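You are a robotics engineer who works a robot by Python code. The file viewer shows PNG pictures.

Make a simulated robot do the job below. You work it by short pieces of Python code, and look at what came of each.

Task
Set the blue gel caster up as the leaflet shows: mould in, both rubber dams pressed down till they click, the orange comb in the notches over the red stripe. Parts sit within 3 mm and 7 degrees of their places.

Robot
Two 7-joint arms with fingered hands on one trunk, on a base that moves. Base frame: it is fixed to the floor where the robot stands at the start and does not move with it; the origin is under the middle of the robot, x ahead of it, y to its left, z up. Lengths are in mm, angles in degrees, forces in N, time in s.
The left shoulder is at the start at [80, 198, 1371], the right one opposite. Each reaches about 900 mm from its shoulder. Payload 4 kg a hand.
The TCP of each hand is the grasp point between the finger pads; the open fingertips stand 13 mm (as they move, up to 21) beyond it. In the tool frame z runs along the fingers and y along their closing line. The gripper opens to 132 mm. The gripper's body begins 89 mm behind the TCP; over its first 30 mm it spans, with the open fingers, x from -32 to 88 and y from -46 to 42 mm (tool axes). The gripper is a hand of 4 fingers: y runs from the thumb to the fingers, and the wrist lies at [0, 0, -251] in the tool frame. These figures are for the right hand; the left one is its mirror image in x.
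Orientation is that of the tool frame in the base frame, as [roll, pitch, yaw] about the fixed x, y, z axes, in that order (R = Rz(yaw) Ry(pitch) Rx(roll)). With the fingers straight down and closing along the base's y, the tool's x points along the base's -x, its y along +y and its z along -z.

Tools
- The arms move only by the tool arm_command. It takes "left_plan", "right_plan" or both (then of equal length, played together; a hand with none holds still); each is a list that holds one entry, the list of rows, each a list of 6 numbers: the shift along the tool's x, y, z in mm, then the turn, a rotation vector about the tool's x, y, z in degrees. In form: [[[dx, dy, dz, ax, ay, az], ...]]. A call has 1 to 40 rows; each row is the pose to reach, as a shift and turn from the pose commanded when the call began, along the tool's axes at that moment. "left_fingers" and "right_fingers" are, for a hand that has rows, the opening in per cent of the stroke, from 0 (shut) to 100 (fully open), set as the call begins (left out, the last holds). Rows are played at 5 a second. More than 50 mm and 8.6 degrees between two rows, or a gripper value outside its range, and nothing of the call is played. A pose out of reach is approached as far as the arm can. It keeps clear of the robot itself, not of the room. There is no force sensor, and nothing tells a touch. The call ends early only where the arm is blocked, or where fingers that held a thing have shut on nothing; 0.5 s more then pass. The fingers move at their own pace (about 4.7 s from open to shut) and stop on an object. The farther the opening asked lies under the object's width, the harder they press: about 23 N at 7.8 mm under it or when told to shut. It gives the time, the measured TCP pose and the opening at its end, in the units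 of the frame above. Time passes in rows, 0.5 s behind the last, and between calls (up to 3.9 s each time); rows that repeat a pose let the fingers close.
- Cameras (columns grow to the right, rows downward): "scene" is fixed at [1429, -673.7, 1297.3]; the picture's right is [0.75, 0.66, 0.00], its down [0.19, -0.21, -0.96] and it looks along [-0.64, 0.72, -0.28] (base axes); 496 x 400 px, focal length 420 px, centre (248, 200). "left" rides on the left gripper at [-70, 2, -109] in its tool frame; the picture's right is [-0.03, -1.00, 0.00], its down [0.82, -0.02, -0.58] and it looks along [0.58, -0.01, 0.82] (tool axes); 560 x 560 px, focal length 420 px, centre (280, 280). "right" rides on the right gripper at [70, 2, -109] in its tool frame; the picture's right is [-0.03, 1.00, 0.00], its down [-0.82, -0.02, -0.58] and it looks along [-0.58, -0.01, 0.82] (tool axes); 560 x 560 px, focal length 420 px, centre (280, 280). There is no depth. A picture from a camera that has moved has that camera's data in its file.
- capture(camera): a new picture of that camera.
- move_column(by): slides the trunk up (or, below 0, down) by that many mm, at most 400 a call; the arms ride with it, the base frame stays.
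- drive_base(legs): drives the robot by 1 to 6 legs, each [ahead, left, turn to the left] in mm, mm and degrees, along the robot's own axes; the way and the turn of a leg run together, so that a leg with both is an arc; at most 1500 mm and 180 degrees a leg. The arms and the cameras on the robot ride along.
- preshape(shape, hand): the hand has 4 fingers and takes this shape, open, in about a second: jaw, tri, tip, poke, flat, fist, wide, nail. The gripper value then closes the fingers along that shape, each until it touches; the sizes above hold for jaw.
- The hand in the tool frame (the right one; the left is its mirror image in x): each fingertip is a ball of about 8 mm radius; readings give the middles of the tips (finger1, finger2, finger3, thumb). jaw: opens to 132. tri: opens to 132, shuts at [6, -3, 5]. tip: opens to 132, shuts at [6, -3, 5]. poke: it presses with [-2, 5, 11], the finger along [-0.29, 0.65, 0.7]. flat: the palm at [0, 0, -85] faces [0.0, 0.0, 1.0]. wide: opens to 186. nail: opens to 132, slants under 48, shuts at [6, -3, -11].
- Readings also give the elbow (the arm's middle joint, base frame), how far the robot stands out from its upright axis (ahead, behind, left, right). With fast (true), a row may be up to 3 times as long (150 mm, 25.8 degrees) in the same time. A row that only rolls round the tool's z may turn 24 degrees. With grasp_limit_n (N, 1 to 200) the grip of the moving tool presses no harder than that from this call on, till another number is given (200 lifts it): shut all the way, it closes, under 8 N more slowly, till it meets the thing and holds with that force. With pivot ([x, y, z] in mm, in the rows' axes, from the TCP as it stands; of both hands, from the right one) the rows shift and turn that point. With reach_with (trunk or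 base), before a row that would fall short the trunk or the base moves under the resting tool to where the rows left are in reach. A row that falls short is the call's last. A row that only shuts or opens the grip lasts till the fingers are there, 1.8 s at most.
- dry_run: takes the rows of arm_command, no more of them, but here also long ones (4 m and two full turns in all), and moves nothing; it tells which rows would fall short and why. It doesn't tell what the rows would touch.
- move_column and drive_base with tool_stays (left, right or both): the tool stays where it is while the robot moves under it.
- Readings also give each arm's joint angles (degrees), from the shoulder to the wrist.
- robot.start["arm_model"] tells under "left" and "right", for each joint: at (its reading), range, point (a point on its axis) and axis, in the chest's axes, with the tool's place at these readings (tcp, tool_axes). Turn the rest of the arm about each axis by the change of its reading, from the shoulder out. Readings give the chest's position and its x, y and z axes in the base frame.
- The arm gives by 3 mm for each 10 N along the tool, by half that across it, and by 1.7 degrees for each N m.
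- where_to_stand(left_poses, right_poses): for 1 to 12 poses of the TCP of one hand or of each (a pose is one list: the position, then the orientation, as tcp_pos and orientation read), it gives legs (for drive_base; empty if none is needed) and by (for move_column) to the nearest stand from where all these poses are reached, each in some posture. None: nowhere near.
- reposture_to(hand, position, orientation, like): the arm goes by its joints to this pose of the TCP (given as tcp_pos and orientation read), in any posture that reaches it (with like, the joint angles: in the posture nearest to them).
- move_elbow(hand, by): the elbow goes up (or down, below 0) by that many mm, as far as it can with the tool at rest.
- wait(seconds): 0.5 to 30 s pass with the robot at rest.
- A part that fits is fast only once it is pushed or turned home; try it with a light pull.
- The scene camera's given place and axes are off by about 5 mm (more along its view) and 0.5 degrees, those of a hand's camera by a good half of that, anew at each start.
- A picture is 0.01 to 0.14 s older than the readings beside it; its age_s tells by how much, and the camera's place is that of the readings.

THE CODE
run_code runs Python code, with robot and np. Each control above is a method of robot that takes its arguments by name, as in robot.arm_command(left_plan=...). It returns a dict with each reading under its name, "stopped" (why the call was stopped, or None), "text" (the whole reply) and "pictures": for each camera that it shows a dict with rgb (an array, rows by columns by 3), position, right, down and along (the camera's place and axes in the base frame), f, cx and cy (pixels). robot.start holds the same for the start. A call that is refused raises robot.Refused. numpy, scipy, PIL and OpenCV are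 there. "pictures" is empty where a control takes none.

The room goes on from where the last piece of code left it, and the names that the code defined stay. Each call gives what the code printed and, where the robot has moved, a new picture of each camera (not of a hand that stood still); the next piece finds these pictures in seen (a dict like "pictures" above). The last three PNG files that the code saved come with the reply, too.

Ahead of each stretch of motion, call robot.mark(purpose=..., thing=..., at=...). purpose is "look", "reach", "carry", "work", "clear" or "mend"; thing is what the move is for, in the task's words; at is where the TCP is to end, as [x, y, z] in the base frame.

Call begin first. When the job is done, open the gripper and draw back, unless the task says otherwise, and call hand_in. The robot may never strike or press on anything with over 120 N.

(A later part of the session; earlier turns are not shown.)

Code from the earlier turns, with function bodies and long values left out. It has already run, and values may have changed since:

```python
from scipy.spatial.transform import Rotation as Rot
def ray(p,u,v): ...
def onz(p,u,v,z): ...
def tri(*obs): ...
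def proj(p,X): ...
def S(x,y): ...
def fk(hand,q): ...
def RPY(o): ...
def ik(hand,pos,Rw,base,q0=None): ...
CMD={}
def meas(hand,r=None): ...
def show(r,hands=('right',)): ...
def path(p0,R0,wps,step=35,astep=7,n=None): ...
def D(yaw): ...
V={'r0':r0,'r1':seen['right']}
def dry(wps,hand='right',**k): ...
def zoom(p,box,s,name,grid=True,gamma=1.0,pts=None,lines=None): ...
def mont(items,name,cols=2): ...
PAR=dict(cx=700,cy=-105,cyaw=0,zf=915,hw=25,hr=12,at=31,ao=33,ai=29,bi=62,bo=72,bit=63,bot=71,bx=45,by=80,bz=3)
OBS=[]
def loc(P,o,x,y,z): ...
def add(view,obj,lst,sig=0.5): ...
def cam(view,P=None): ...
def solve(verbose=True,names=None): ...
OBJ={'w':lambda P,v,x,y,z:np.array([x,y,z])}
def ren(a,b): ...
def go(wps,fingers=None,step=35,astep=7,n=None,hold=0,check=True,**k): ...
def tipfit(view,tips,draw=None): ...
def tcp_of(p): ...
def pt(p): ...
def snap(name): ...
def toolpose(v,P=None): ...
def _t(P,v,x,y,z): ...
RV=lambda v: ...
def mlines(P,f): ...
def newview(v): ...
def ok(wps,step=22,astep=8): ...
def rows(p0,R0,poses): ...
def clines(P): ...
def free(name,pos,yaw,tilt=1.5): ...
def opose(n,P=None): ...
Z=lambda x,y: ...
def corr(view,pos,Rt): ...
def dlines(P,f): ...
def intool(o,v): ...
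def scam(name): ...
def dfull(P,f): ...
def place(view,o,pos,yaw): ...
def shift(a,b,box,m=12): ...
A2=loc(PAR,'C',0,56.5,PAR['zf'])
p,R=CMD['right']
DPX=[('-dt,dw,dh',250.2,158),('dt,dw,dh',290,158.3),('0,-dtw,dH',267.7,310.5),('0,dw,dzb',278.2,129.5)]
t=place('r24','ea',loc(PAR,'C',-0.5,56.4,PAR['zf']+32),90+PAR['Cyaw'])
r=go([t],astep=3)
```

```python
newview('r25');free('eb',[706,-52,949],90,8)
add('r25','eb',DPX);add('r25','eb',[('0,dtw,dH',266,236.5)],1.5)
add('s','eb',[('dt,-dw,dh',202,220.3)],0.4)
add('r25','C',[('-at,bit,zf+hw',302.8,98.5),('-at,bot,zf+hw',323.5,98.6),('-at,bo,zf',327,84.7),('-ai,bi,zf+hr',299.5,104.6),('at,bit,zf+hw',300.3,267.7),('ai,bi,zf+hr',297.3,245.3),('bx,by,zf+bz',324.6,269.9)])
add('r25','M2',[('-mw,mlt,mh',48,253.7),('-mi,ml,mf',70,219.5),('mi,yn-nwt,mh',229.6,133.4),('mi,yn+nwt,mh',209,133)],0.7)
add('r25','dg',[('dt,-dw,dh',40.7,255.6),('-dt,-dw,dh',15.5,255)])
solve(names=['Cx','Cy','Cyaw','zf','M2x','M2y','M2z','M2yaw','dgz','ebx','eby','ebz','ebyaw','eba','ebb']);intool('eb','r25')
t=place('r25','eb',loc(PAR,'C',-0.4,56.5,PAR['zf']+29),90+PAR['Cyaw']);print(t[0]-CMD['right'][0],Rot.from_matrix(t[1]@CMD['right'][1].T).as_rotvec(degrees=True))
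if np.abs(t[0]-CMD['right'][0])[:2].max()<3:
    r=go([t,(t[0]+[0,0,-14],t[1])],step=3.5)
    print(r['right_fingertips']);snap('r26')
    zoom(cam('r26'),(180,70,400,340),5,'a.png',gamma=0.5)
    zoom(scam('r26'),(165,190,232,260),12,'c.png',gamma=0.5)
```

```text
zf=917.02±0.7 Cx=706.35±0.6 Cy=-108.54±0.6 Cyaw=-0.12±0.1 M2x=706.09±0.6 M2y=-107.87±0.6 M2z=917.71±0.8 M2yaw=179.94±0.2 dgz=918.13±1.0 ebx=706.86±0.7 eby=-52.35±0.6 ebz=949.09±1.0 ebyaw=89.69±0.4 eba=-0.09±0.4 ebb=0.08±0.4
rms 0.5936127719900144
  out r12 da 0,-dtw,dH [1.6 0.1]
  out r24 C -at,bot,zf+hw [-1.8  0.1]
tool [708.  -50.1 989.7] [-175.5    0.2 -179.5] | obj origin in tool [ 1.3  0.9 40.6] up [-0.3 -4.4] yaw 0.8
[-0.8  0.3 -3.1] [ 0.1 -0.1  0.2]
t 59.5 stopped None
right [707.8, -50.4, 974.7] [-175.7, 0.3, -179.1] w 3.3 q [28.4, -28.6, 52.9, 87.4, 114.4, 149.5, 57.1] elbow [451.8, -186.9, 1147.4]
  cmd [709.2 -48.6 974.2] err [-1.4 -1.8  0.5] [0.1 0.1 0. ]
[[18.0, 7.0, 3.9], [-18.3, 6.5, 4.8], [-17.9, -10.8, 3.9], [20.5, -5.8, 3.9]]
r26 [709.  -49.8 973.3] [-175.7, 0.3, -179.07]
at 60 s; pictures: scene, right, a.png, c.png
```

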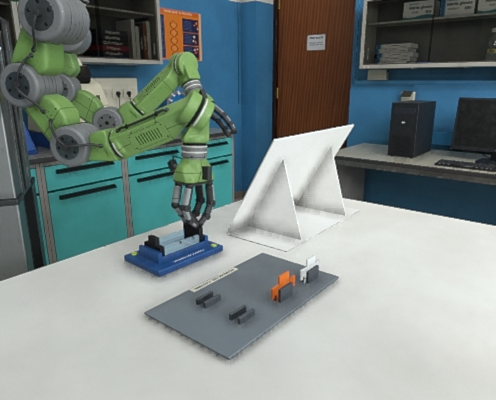

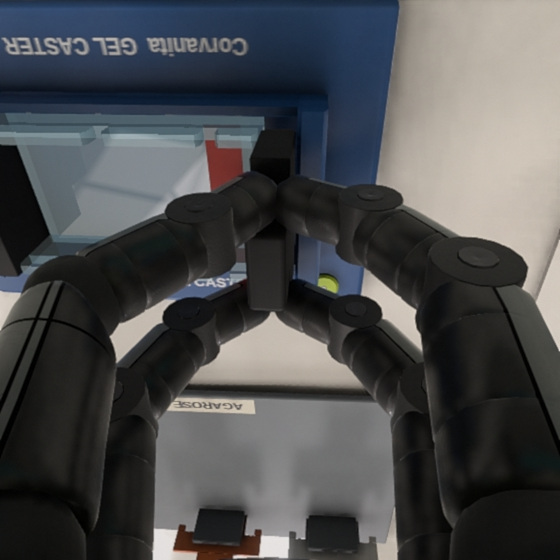

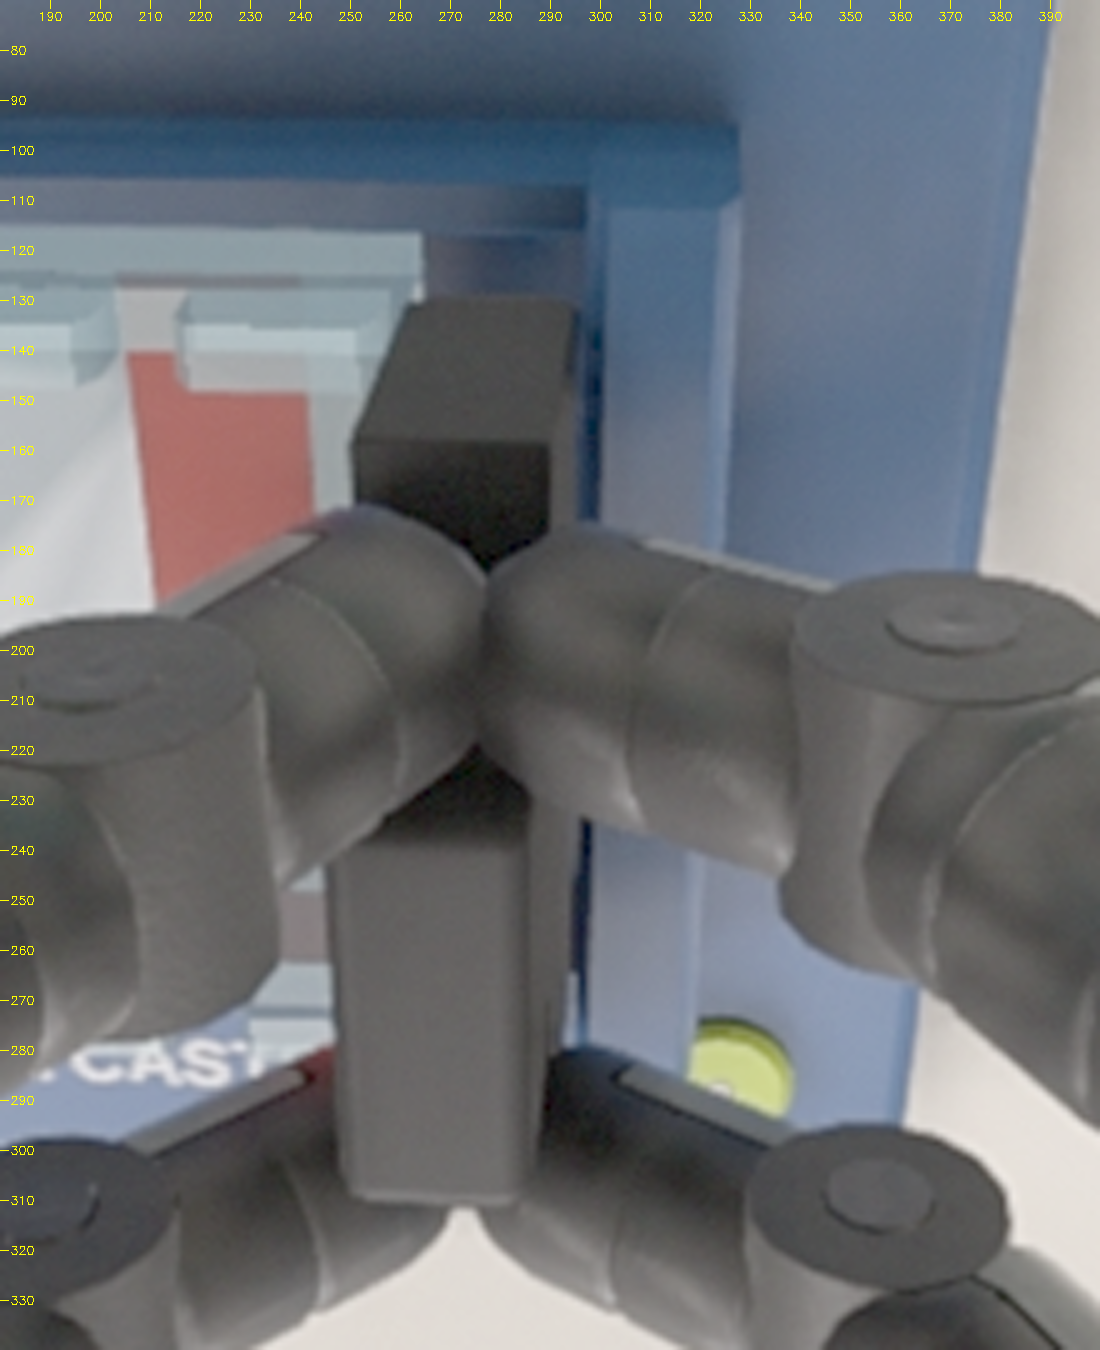

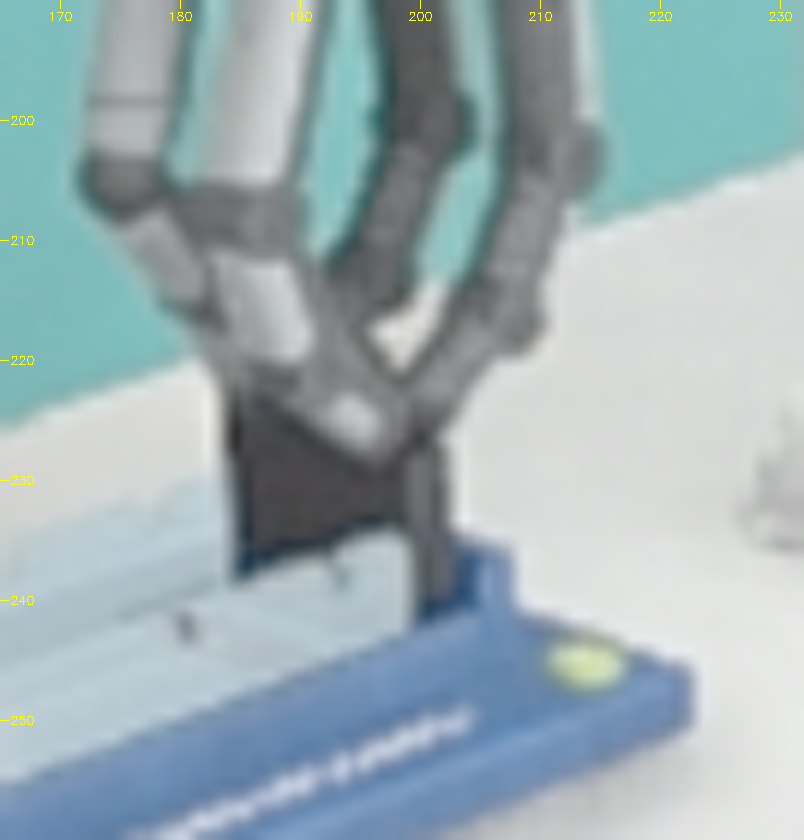

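```python
newview('r26');free('ec',[706,-52,933],90,8)
add('r26','ec',DPX);add('r26','ec',[('0,dtw,dH',266,236.5)],1.5)
add('s','ec',[('dt,-dw,dh',202.2,226.7)],0.4)
add('r26','C',[('-at,bit,zf+hw',301.3,111.3),('-at,bot,zf+hw',323.6,111.6),('-at,bo,zf',327.7,94.7),('-ai,bi,zf+hr',297,116.3),('ai,bi,zf+hr',295.5,264.6),('bx,by,zf+bz',324,289.5)])
solve(names=['Cx','Cy','Cyaw','zf','ecx','ecy','ecz','ecyaw','eca','ecb']);intool('ec','r26')
t=place('r26','ec',loc(PAR,'C',-0.4,56.5,PAR['zf']+1),90+PAR['Cyaw']);print(t[0]-CMD['right'][0])
if np.abs(t[0]-CMD['right'][0])[:2].max()<2:
    robot.mark(purpose="work",thing="second rubber dam",at=[707.5,-50,959])
    R=CMD['right'][1];SEAT2=t[0]
    r=go([(t[0]+[0,0,12],R),(t[0]+[0,0,-14],R)],step=3)
    print(r['right_fingertips']);snap('r27')
    zoom(cam('r27'),(180,70,400,340),5,'a.png',gamma=0.5)
    zoom(scam('r27'),(165,190,232,260),12,'c.png',gamma=0.5)
```

```text
zf=917.03±0.7 Cx=706.59±0.6 Cy=-108.62±0.5 Cyaw=-0.08±0.1 ecx=706.95±0.6 ecy=-52.29±0.6 ecz=932.73±1.0 ecyaw=90.01±0.4 eca=0.02±0.4 ecb=-0.09±0.4
rms 0.5958131629816423
  out r12 da 0,-dtw,dH [1.6 0.1]
  out r24 C -at,bot,zf+hw [-1.9  0.2]
tool [708.  -50.1 973.2] [-175.7    0.3 -179.2] | obj origin in tool [ 1.3  0.9 40.5] up [-0.2 -4.4] yaw 0.8
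[ -0.6   0.2 -14.7]
t 61.9 stopped None
right [707.6, -48.7, 961.6] [-175.7, 0.8, -179.3] w 4.5 q [27.9, -25.9, 47.6, 88.2, 117.5, 145.4, 61.0] elbow [450.5, -184.9, 1141.3]
  cmd [708.6 -48.4 945.5] err [-1.  -0.3 16.1] [ 0.1 -0.4 -0.2]
[[17.6, 5.9, 3.3], [-18.3, 6.5, 4.8], [-17.9, -10.8, 3.9], [19.8, -6.6, 4.3]]
r27 [707.7 -49.8 960. ] [-175.65, 0.82, -179.27]
at 62 s; pictures: scene, right, left, a.png, c.png
```

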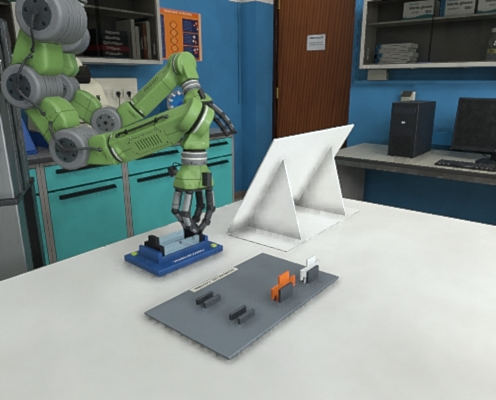

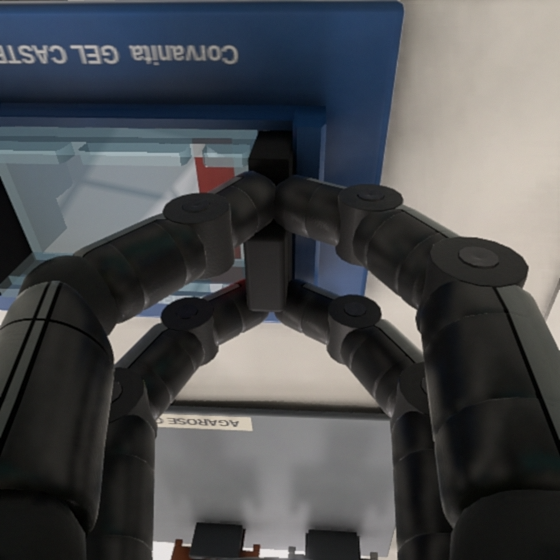

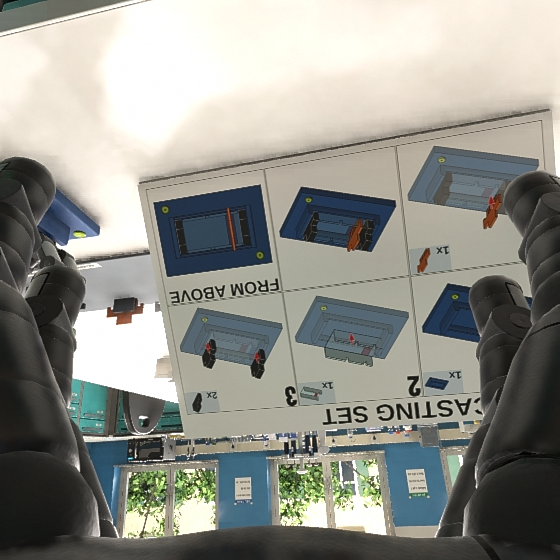

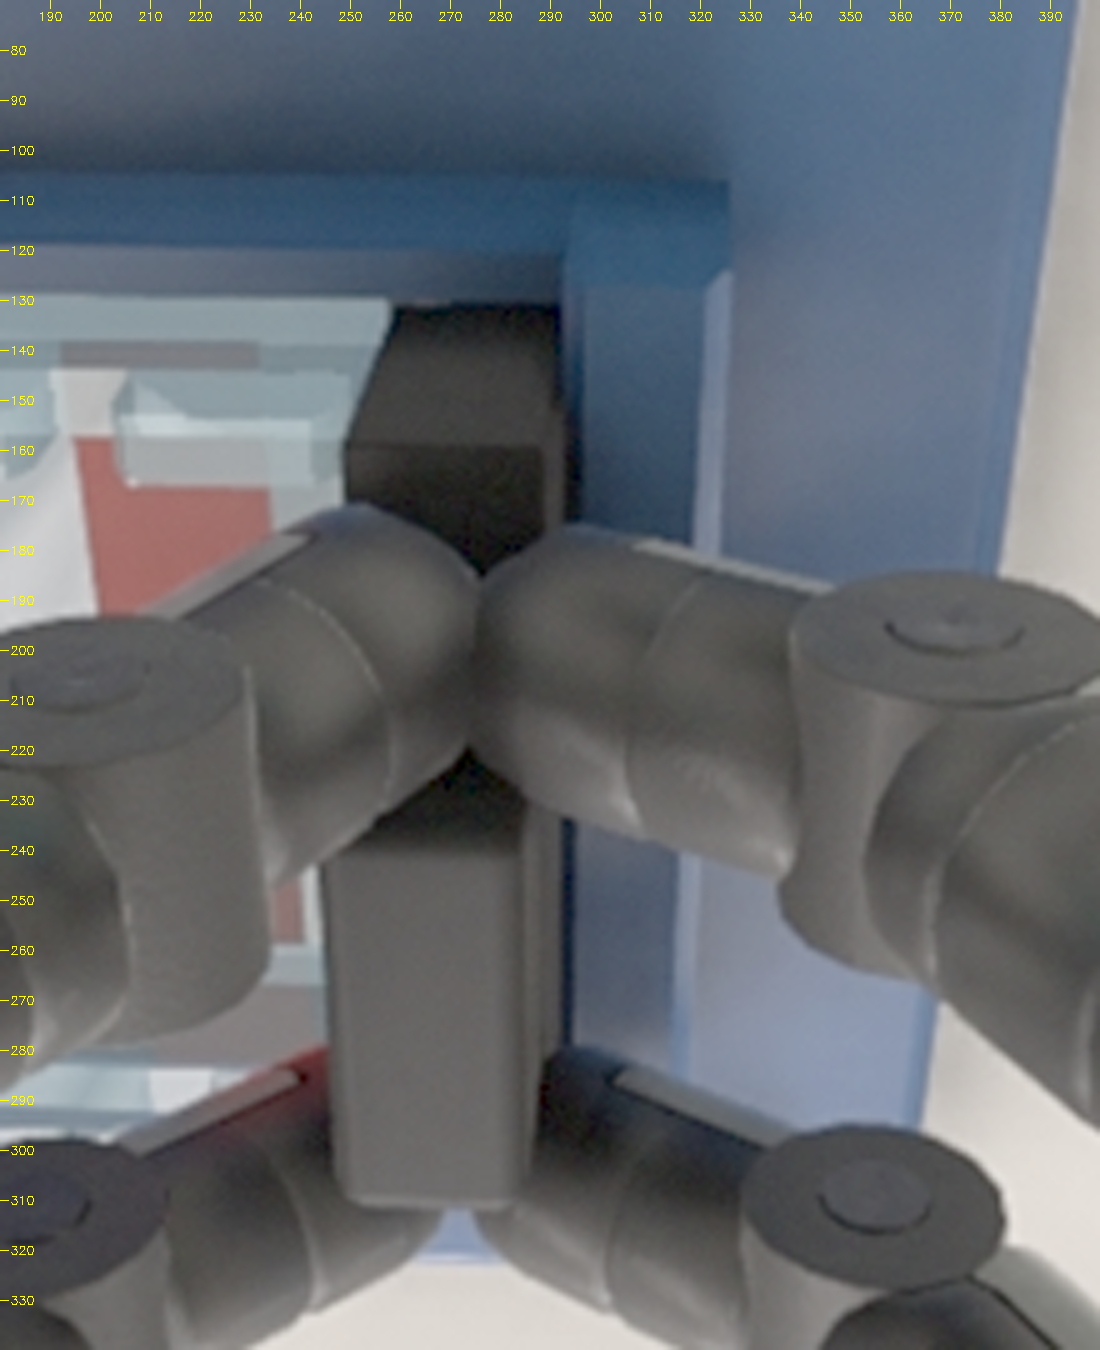

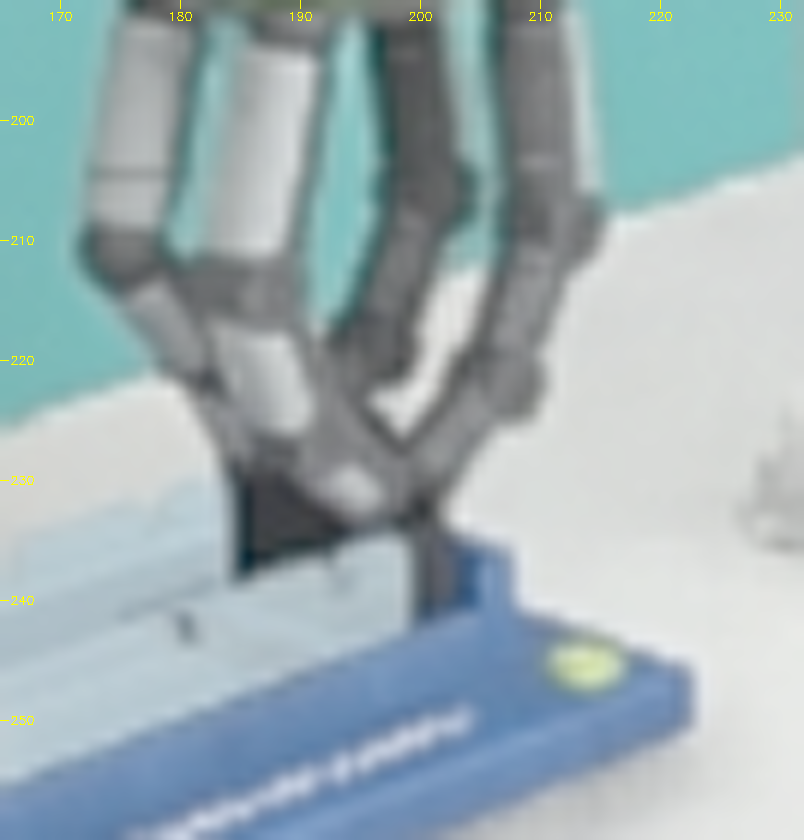

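```python
p,R=CMD['right']
r=go([(np.r_[p[:2],965.5],R)],step=5)
print(r['right_fingertips']);snap('r28')
mont([(V[v],(160,20,420,350),3,dict(gamma=0.5)) for v in ('r27','r28')],'a.png')
mont([(scam(v),(180,215,228,260),16,dict(gamma=0.5)) for v in ('r27','r28')],'b.png')
for a,b in (('r27','r28'),('r27','r26')):
    print(a,b,'text',shift(a,b,(185,40,245,70)),'wall',shift(a,b,(300,100,335,135),20),'dam shoulder',shift(a,b,(252,150,295,168)),'tab end',shift(a,b,(245,298,290,312)))
```

```text
t 63.3 stopped None
right [707.0, -49.3, 965.1] [-175.7, 0.3, -179.2] w 3.6 q [28.2, -27.4, 49.5, 88.5, 116.3, 147.2, 59.3] elbow [448.8, -186.7, 1141.6]
  cmd [708.6 -48.4 965.5] err [-1.6 -0.9 -0.4] [ 0.1  0.1 -0.1]
[[17.6, 5.9, 3.3], [-18.3, 6.5, 4.8], [-17.9, -10.8, 3.9], [19.8, -6.6, 4.3]]
r28 [707.7 -49.7 962.2] [-175.82, 0.36, -179.14]
r27 r28 text [3.22, 0.09, 0.99] wall [1.43, -0.55, 0.97] dam shoulder [0.93, -0.73, 0.96] tab end [-0.75, -1.05, 0.99]
r27 r26 text [11.1, -7.96, 0.88] wall [1.83, -13.18, 0.95] dam shoulder [3.61, -1.26, 0.8] tab end [0.93, -1.13, 0.99]
at 63 s; pictures: scene, right, left, a.png, b.png
```

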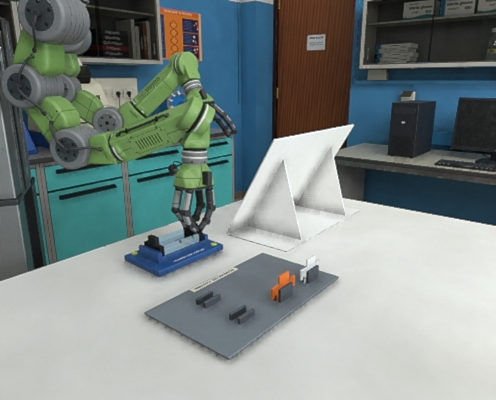

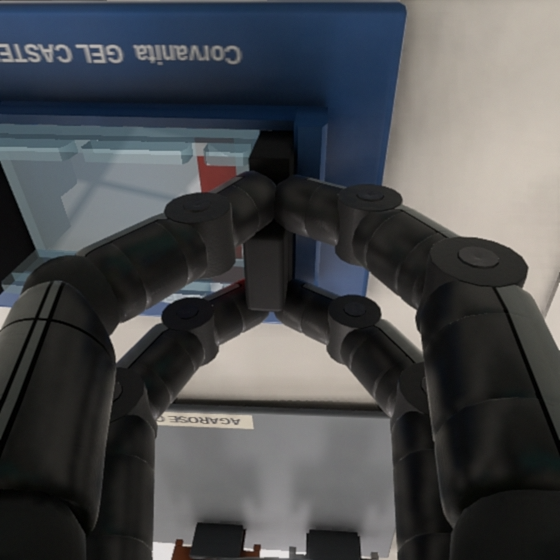

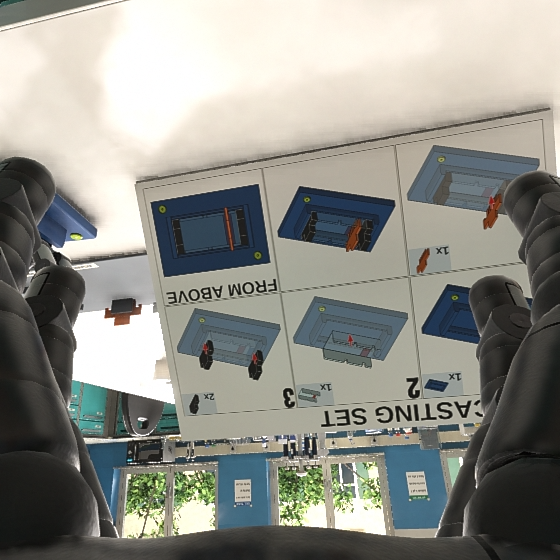

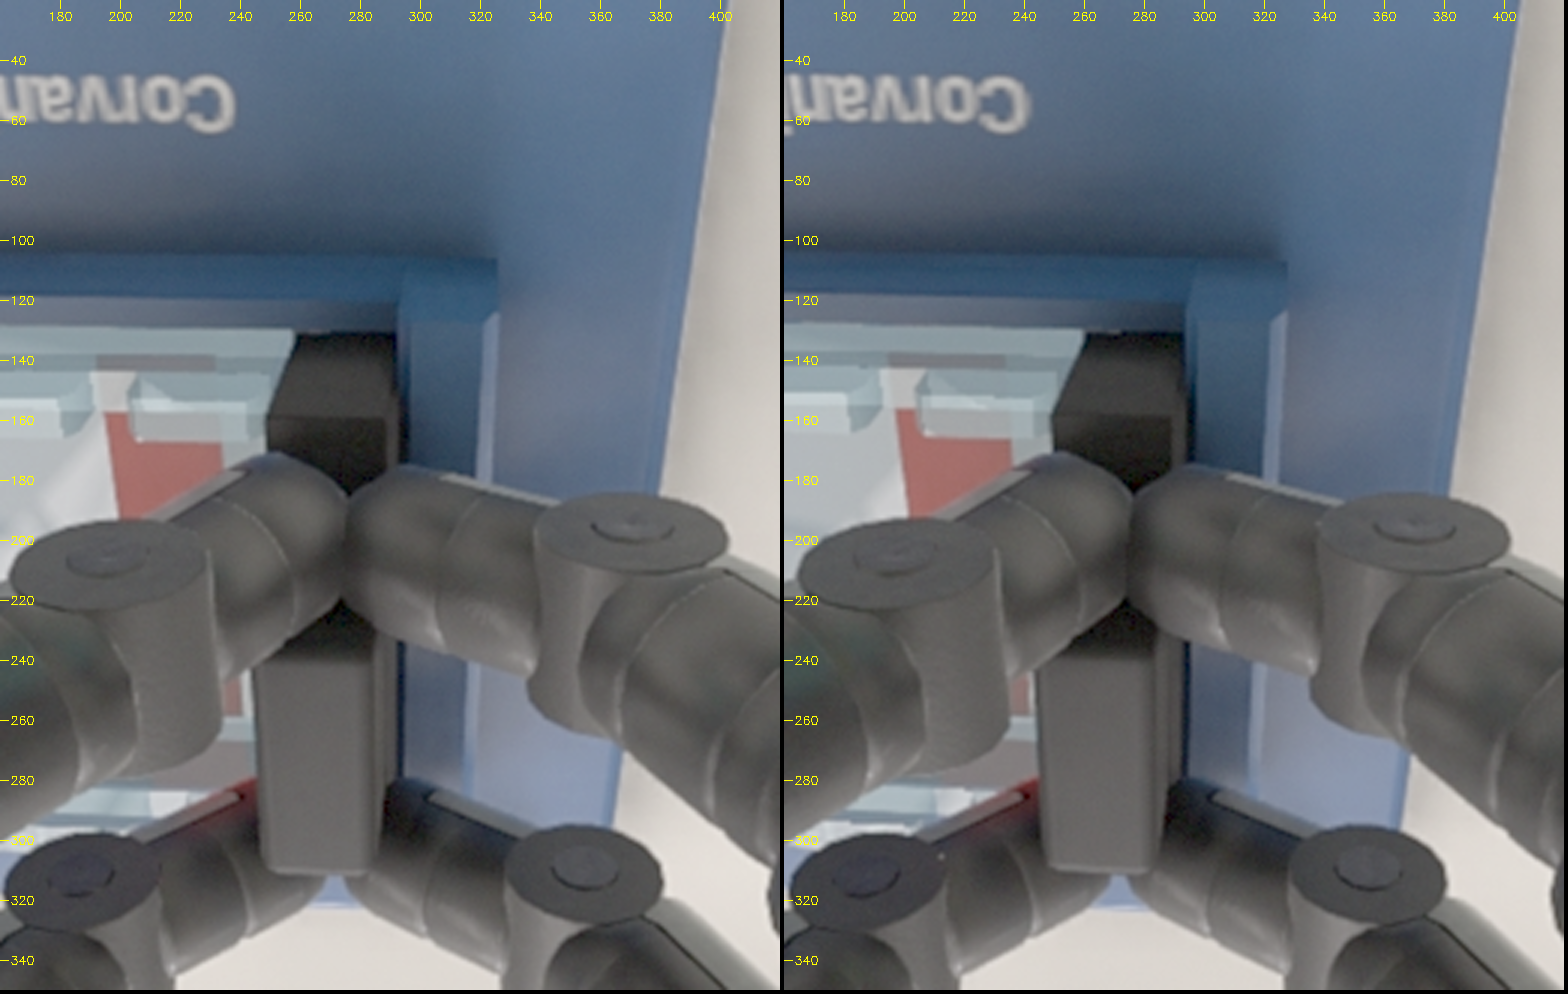

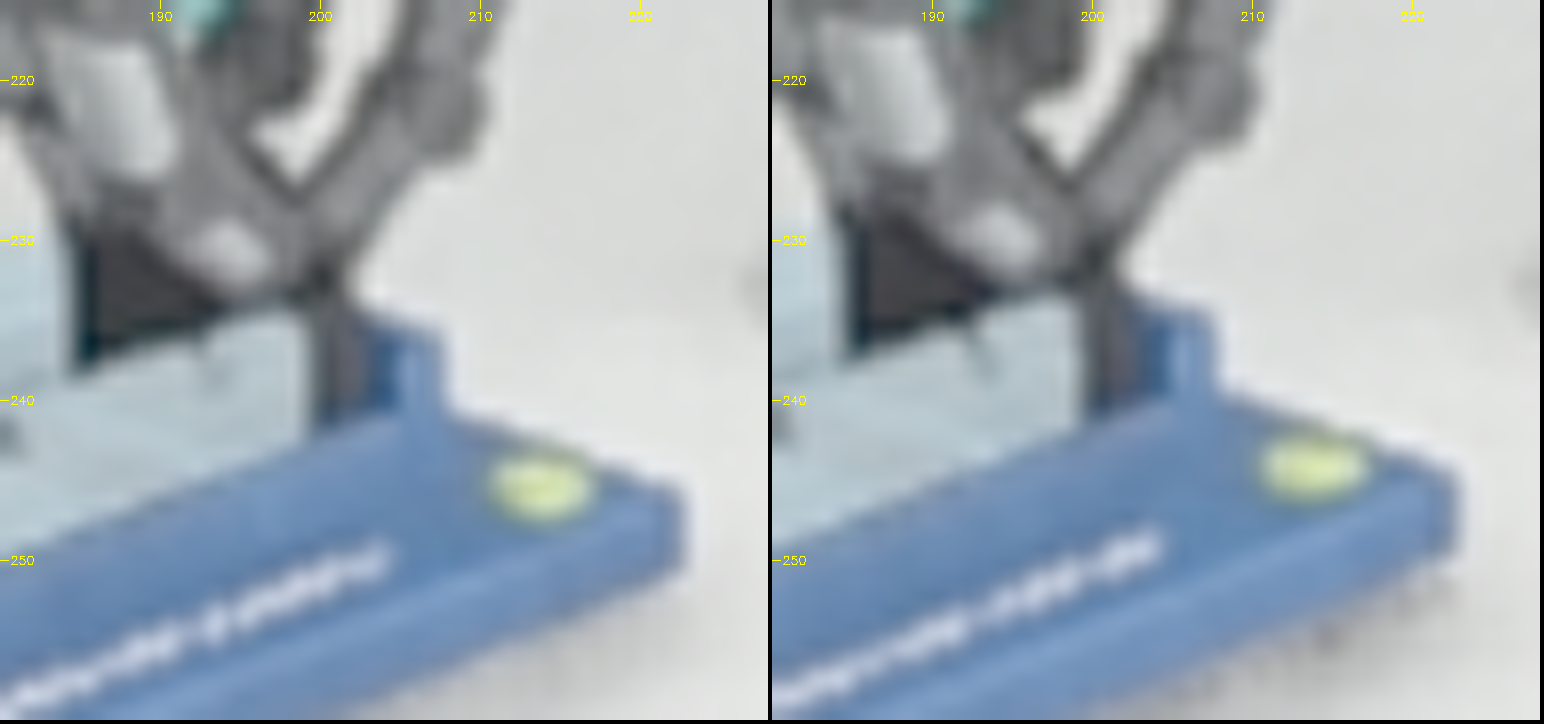

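```python
p,R=CMD['right']
r=go([(p+[0,0,-5.5],R)],step=3)
robot.mark(purpose="clear",thing="second rubber dam",at=[708,-50,990])
p,R=CMD['right']
r=go([(p,R)],fingers=35)
if r['right_gripper_width']>22:
    r=go([(p+[0,0,31],R)],step=16)
snap('r29')
zoom(cam('r29'),(180,70,400,300),5,'a.png',gamma=0.5)
zoom(cam('r29'),(0,70,200,300),5,'b.png',gamma=0.5)
zoom(cam('r29'),(165,480,285,560),10,'c.png',gamma=0.6)
```

```text
t 64.1 stopped None
right [708.3, -49.4, 961.2] [-175.6, 0.4, -179.3] w 3.7 q [28.2, -26.7, 48.5, 88.5, 116.9, 146.4, 60.0] elbow [450.8, -185.1, 1140.6]
  cmd [708.6 -48.4 960. ] err [-0.3 -1.   1.2] [-0.  -0.  -0.2]
t 65.4 stopped None
right [707.4, -49.2, 959.9] [-175.7, 0.3, -179.2] w 47.2 q [28.2, -26.8, 48.3, 88.7, 117.2, 146.2, 60.1] elbow [446.9, -187.2, 1141.7]
  cmd [708.6 -48.4 960. ] err [-1.2 -0.8 -0.1] [ 0.1  0.1 -0.1]
t 66.2 stopped None
right [705.8, -50.9, 989.6] [-175.8, 0.4, -179.0] w 47.1 q [28.3, -30.4, 57.1, 86.6, 110.9, 153.6, 53.6] elbow [448.3, -186.0, 1156.1]
  cmd [708.6 -48.4 991. ] err [-2.8 -2.5 -1.4] [0.2 0.  0.1]
r29 [707.1 -50.6 989. ] [-175.73, 0.33, -179.08]
at 66 s; pictures: scene, right, a.png, b.png, c.png
```

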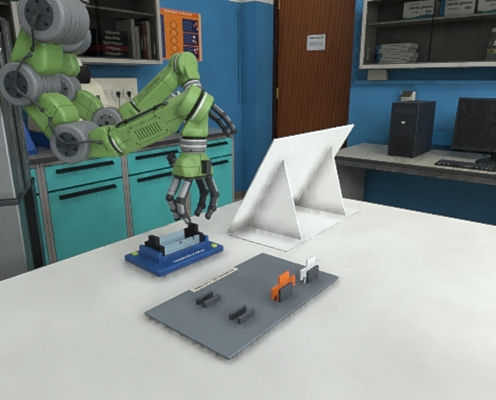

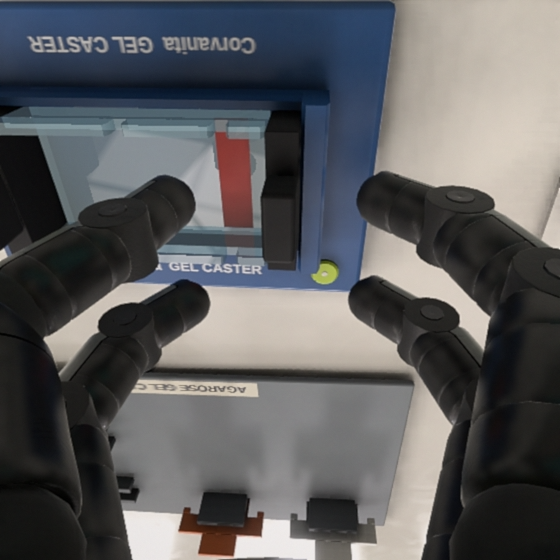

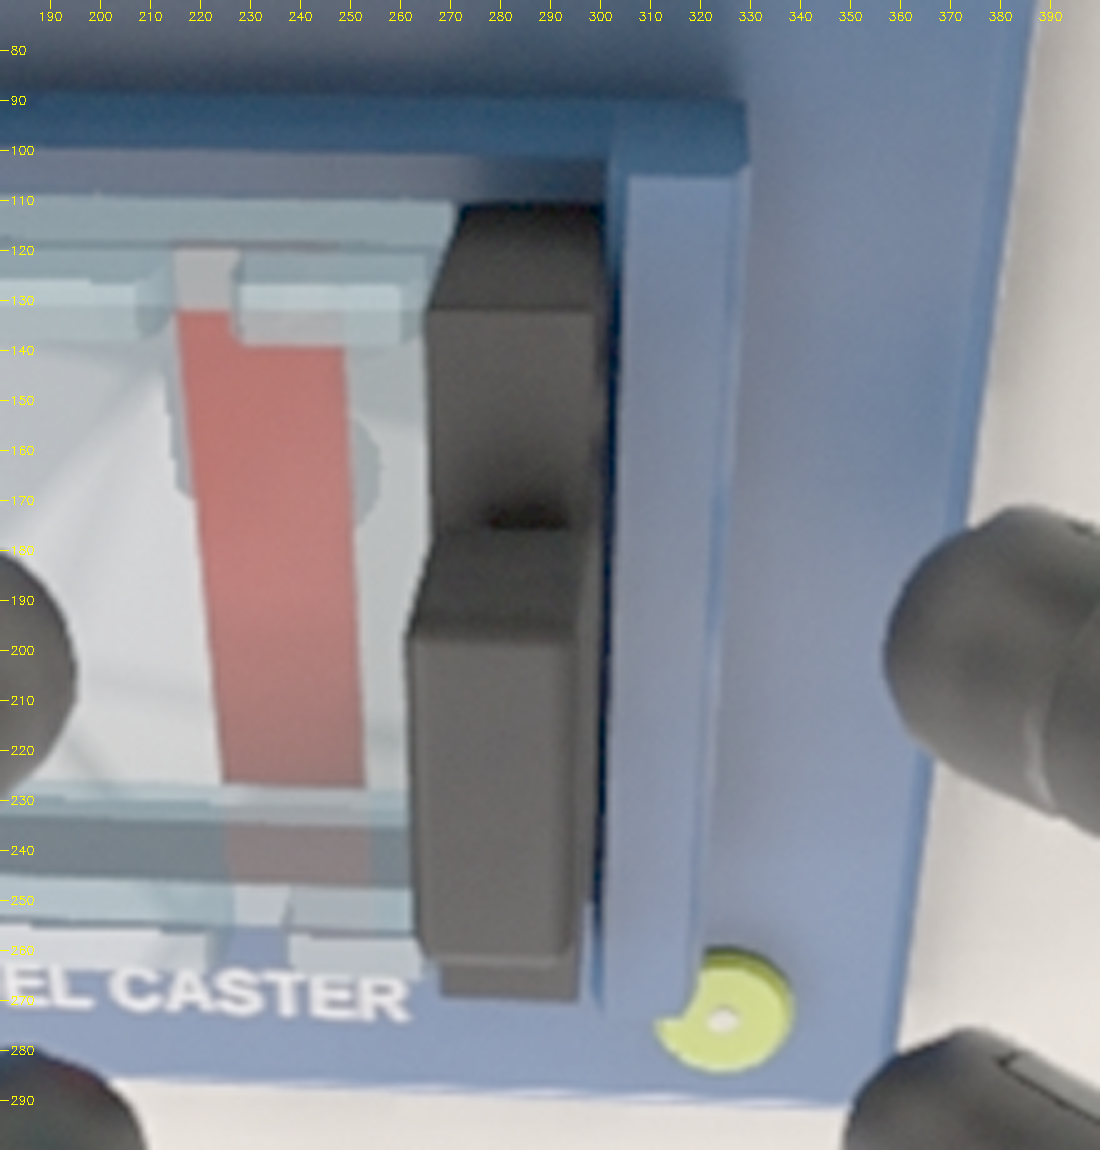

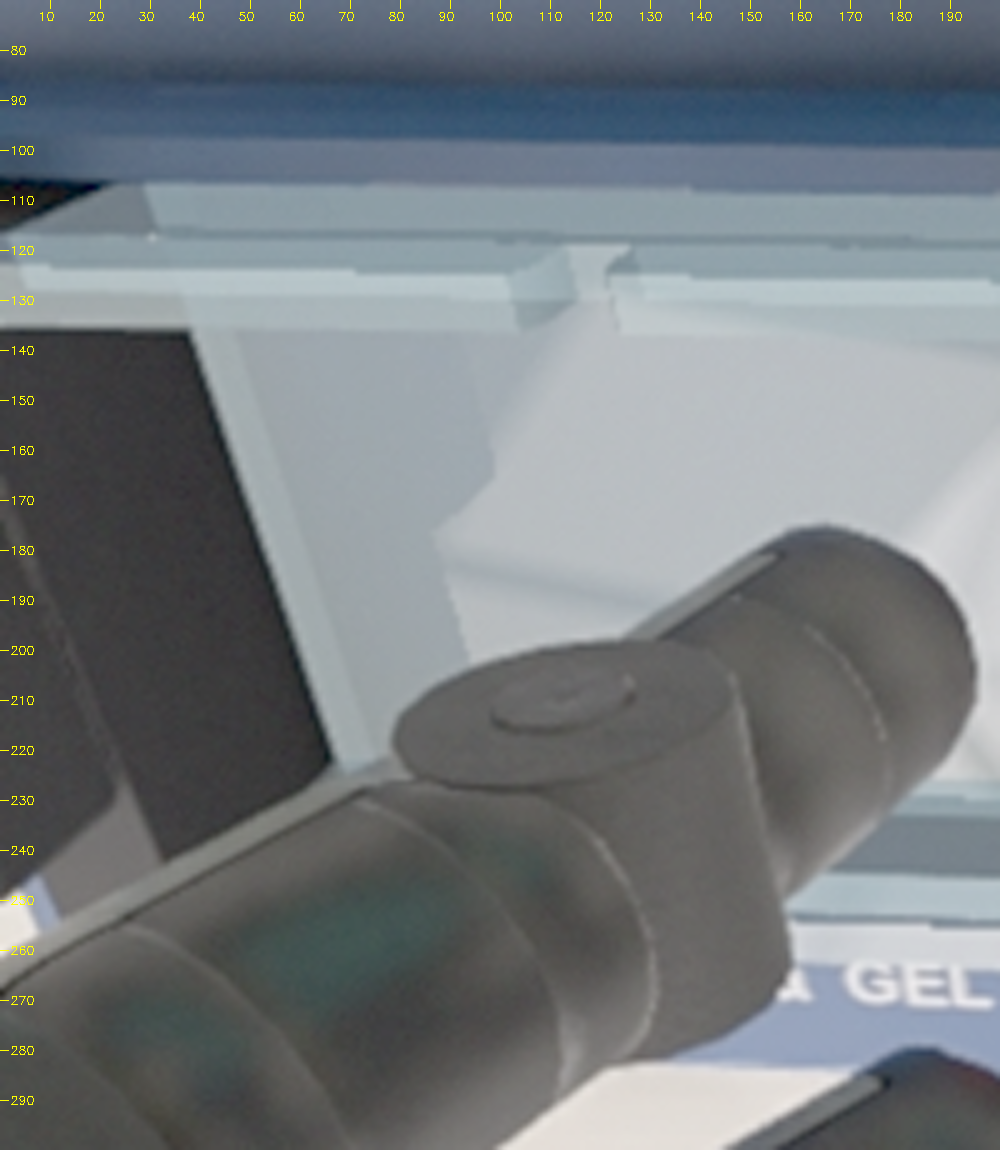

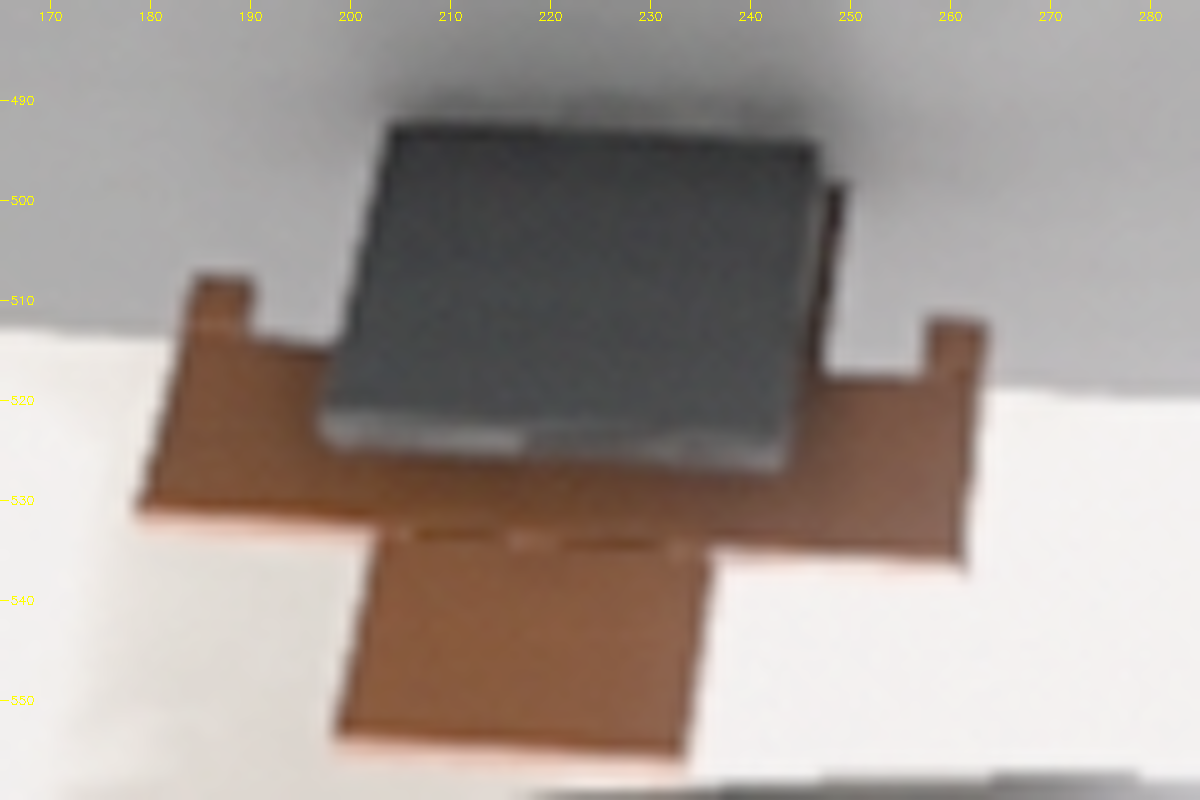

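```python
newview('r29');PAR.update(Kx=706.4,Ky=-108.5,Kyaw=0,otb=20);free('M3',[706,-108,918],180,0.1);free('eg',[706,-52,919],90,1)
add('r29','K',[('-at,bit,zf+hw',305.4,104.8),('-at,bot,zf+hw',326,105.2),('-at,bo,zf',329,90),('-ai,bi,zf+hr',300.7,110.6),('at,bit,zf+hw',300.6,272.3),('bx,by,zf+bz',324.7,274)])
add('r29','M3',[('-mi,ys2,mf',224.3,226.5),('-mi,ys1,mf',253,227.6),('-mi,ml,mf',66.5,222.4),('mi,yn-nwt,mh',228.4,139),('mi,yn+nwt,mh',207.8,138.6),('mi,-mlt,mh',260,139.4),('-mw,yn-nwt,mh',238.3,264.3),('-mw,yn+nwt,mh',221.5,263.7)],0.6)
add('r29','eg',[('-dt,dw,dh',265,132),('dt,dw,dh',298.6,132.4),('-dt,-dw,dh',267.8,269.3),('dt,-dw,dh',295.5,270.4),('0,-dtw,dH',279,263),('0,dtw,dH',278,197)])
for i,o in enumerate(OBS):
    if o[0]=='r3' and o[1]=='o' and o[2].startswith('ot,'): e='-'+o[2];OBS[i]=(o[0],o[1],e,compile(e,'e','eval'),o[4],o[5],0.8)
add('r29','o',[('-ot,-otw,zm+oh',198.4,553.8),('-ot,otw,zm+oh',233.5,555.8),('-ot,-ow,zm+osh',178.5,531.3),('-ot,ow,zm+osh',261.5,536),('-ot,-ow,zm+ohk',184.3,507.3),('-ot,ow,zm+ohk',263.8,512.2),('-ot,-ohi,zm+ohk',190.2,507.7),('-ot,ohi,zm+ohk',257.7,511.7),('-ot,-ohi,zm+ob',189.4,513.6),('-ot,ohi,zm+ob',257.3,518),('-ot,otb,zm+ob',247.3,517.3)])
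ON=['ox','oy','oyaw','ot','ow','otw','oh','osh','ohk','ohi','ob','otb','zm']
solve(names=ON+['Kx','Ky','Kyaw','zf','M3x','M3y','M3z','M3yaw','egx','egy','egz','egyaw','ega','egb','dgz'])
G=loc(PAR,'o',-18,0,PAR['zm']+PAR['oh']-0.5);print(G)
robot.mark(purpose="reach",thing="orange comb",at=[float(x) for x in G])
Rg=RV([-0.1,-0.15,0])@D(182);c=G+[1,0.8,1.2]
r=go([([760,-60,997],D(181)),(c+[-25,3,40],Rg),(c+[0,0,27],Rg),(c+[0,0,6],Rg)],step=24)
print(r['right_fingertips']);snap('r30')
def olines(P,f):
    ot,ow,otw,oh,osh,ohk,ohi,ob=[P[k] for k in ('ot','ow','otw','oh','osh','ohk','ohi','ob')]
    h=[(otw,oh),(otw,osh),(ow,osh),(ow,ohk),(ohi,ohk),(ohi,ob),(P['otb'],ob),(P['otb'],0)];pl=h+[(-y,z) for y,z in h[::-1]]+h[:1]
    L=[(f(-ot,*a),f(-ot,*b)) for a,b in zip(pl,pl[1:])]
    return L+[(f(ot,-otw,oh),f(ot,otw,oh)),(f(ot,otw,osh),f(ot,ow,osh)),(f(ot,-otw,osh),f(ot,-ow,osh))]
zoom(cam('r30'),(160,190,400,350),6,'a.png',gamma=0.6)
zoom(cam('r30'),(160,190,400,350),4,'b.png',gamma=0.6,lines=olines(PAR,lambda x,y,z:loc(PAR,'o',x,y,z+PAR['zm'])))
```

```text
zf=917.00±0.7 zm=907.90±0.8 ox=1017.78±0.8 oy=-107.14±0.5 oyaw=1.85±0.4 ot=2.26±0.4 ow=35.46±0.2 otw=14.48±0.3 oh=46.80±0.7 osh=30.82±0.7 ohk=11.17±0.7 ohi=30.01±0.2 ob=16.26±0.7 dgz=918.13±1.0 Kx=707.81±0.8 Ky=-108.32±0.6 Kyaw=-0.13±0.2 otb=21.51±0.5 M3x=707.25±0.9 M3y=-108.66±0.6 M3z=917.94±1.1 M3yaw=179.84±0.2 egx=707.05±0.9 egy=-52.05±0.7 egz=919.52±1.1 egyaw=89.57±0.2 ega=-0.40±0.5 egb=0.71±0.4
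rms 0.5826160862371814
  out r12 da 0,-dtw,dH [1.7 0.1]
  out r24 C -at,bot,zf+hw [-2.   0.2]
[ 999.8 -107.7  954.2]
t 69.5 stopped None
right [1002.0, -107.9, 959.9] [179.9, 0.2, -178.2] w 47.1 q [50.6, 40.6, 14.1, 37.6, 143.4, 112.3, 60.2] elbow [694.5, -159.7, 1236.7]
  cmd [1000.8 -106.9  961.4] err [ 1.2 -1.  -1.5] [ 0.2 -0.  -0.2]
[[17.4, 30.7, 5.4], [-18.0, 30.7, 5.7], [-18.0, -31.0, 5.4], [19.0, -31.0, 4.7]]
r30 [1003.5 -108.6  958.7] [179.82, 0.08, -178.09]
at 69 s; pictures: scene, right, a.png, b.png
```

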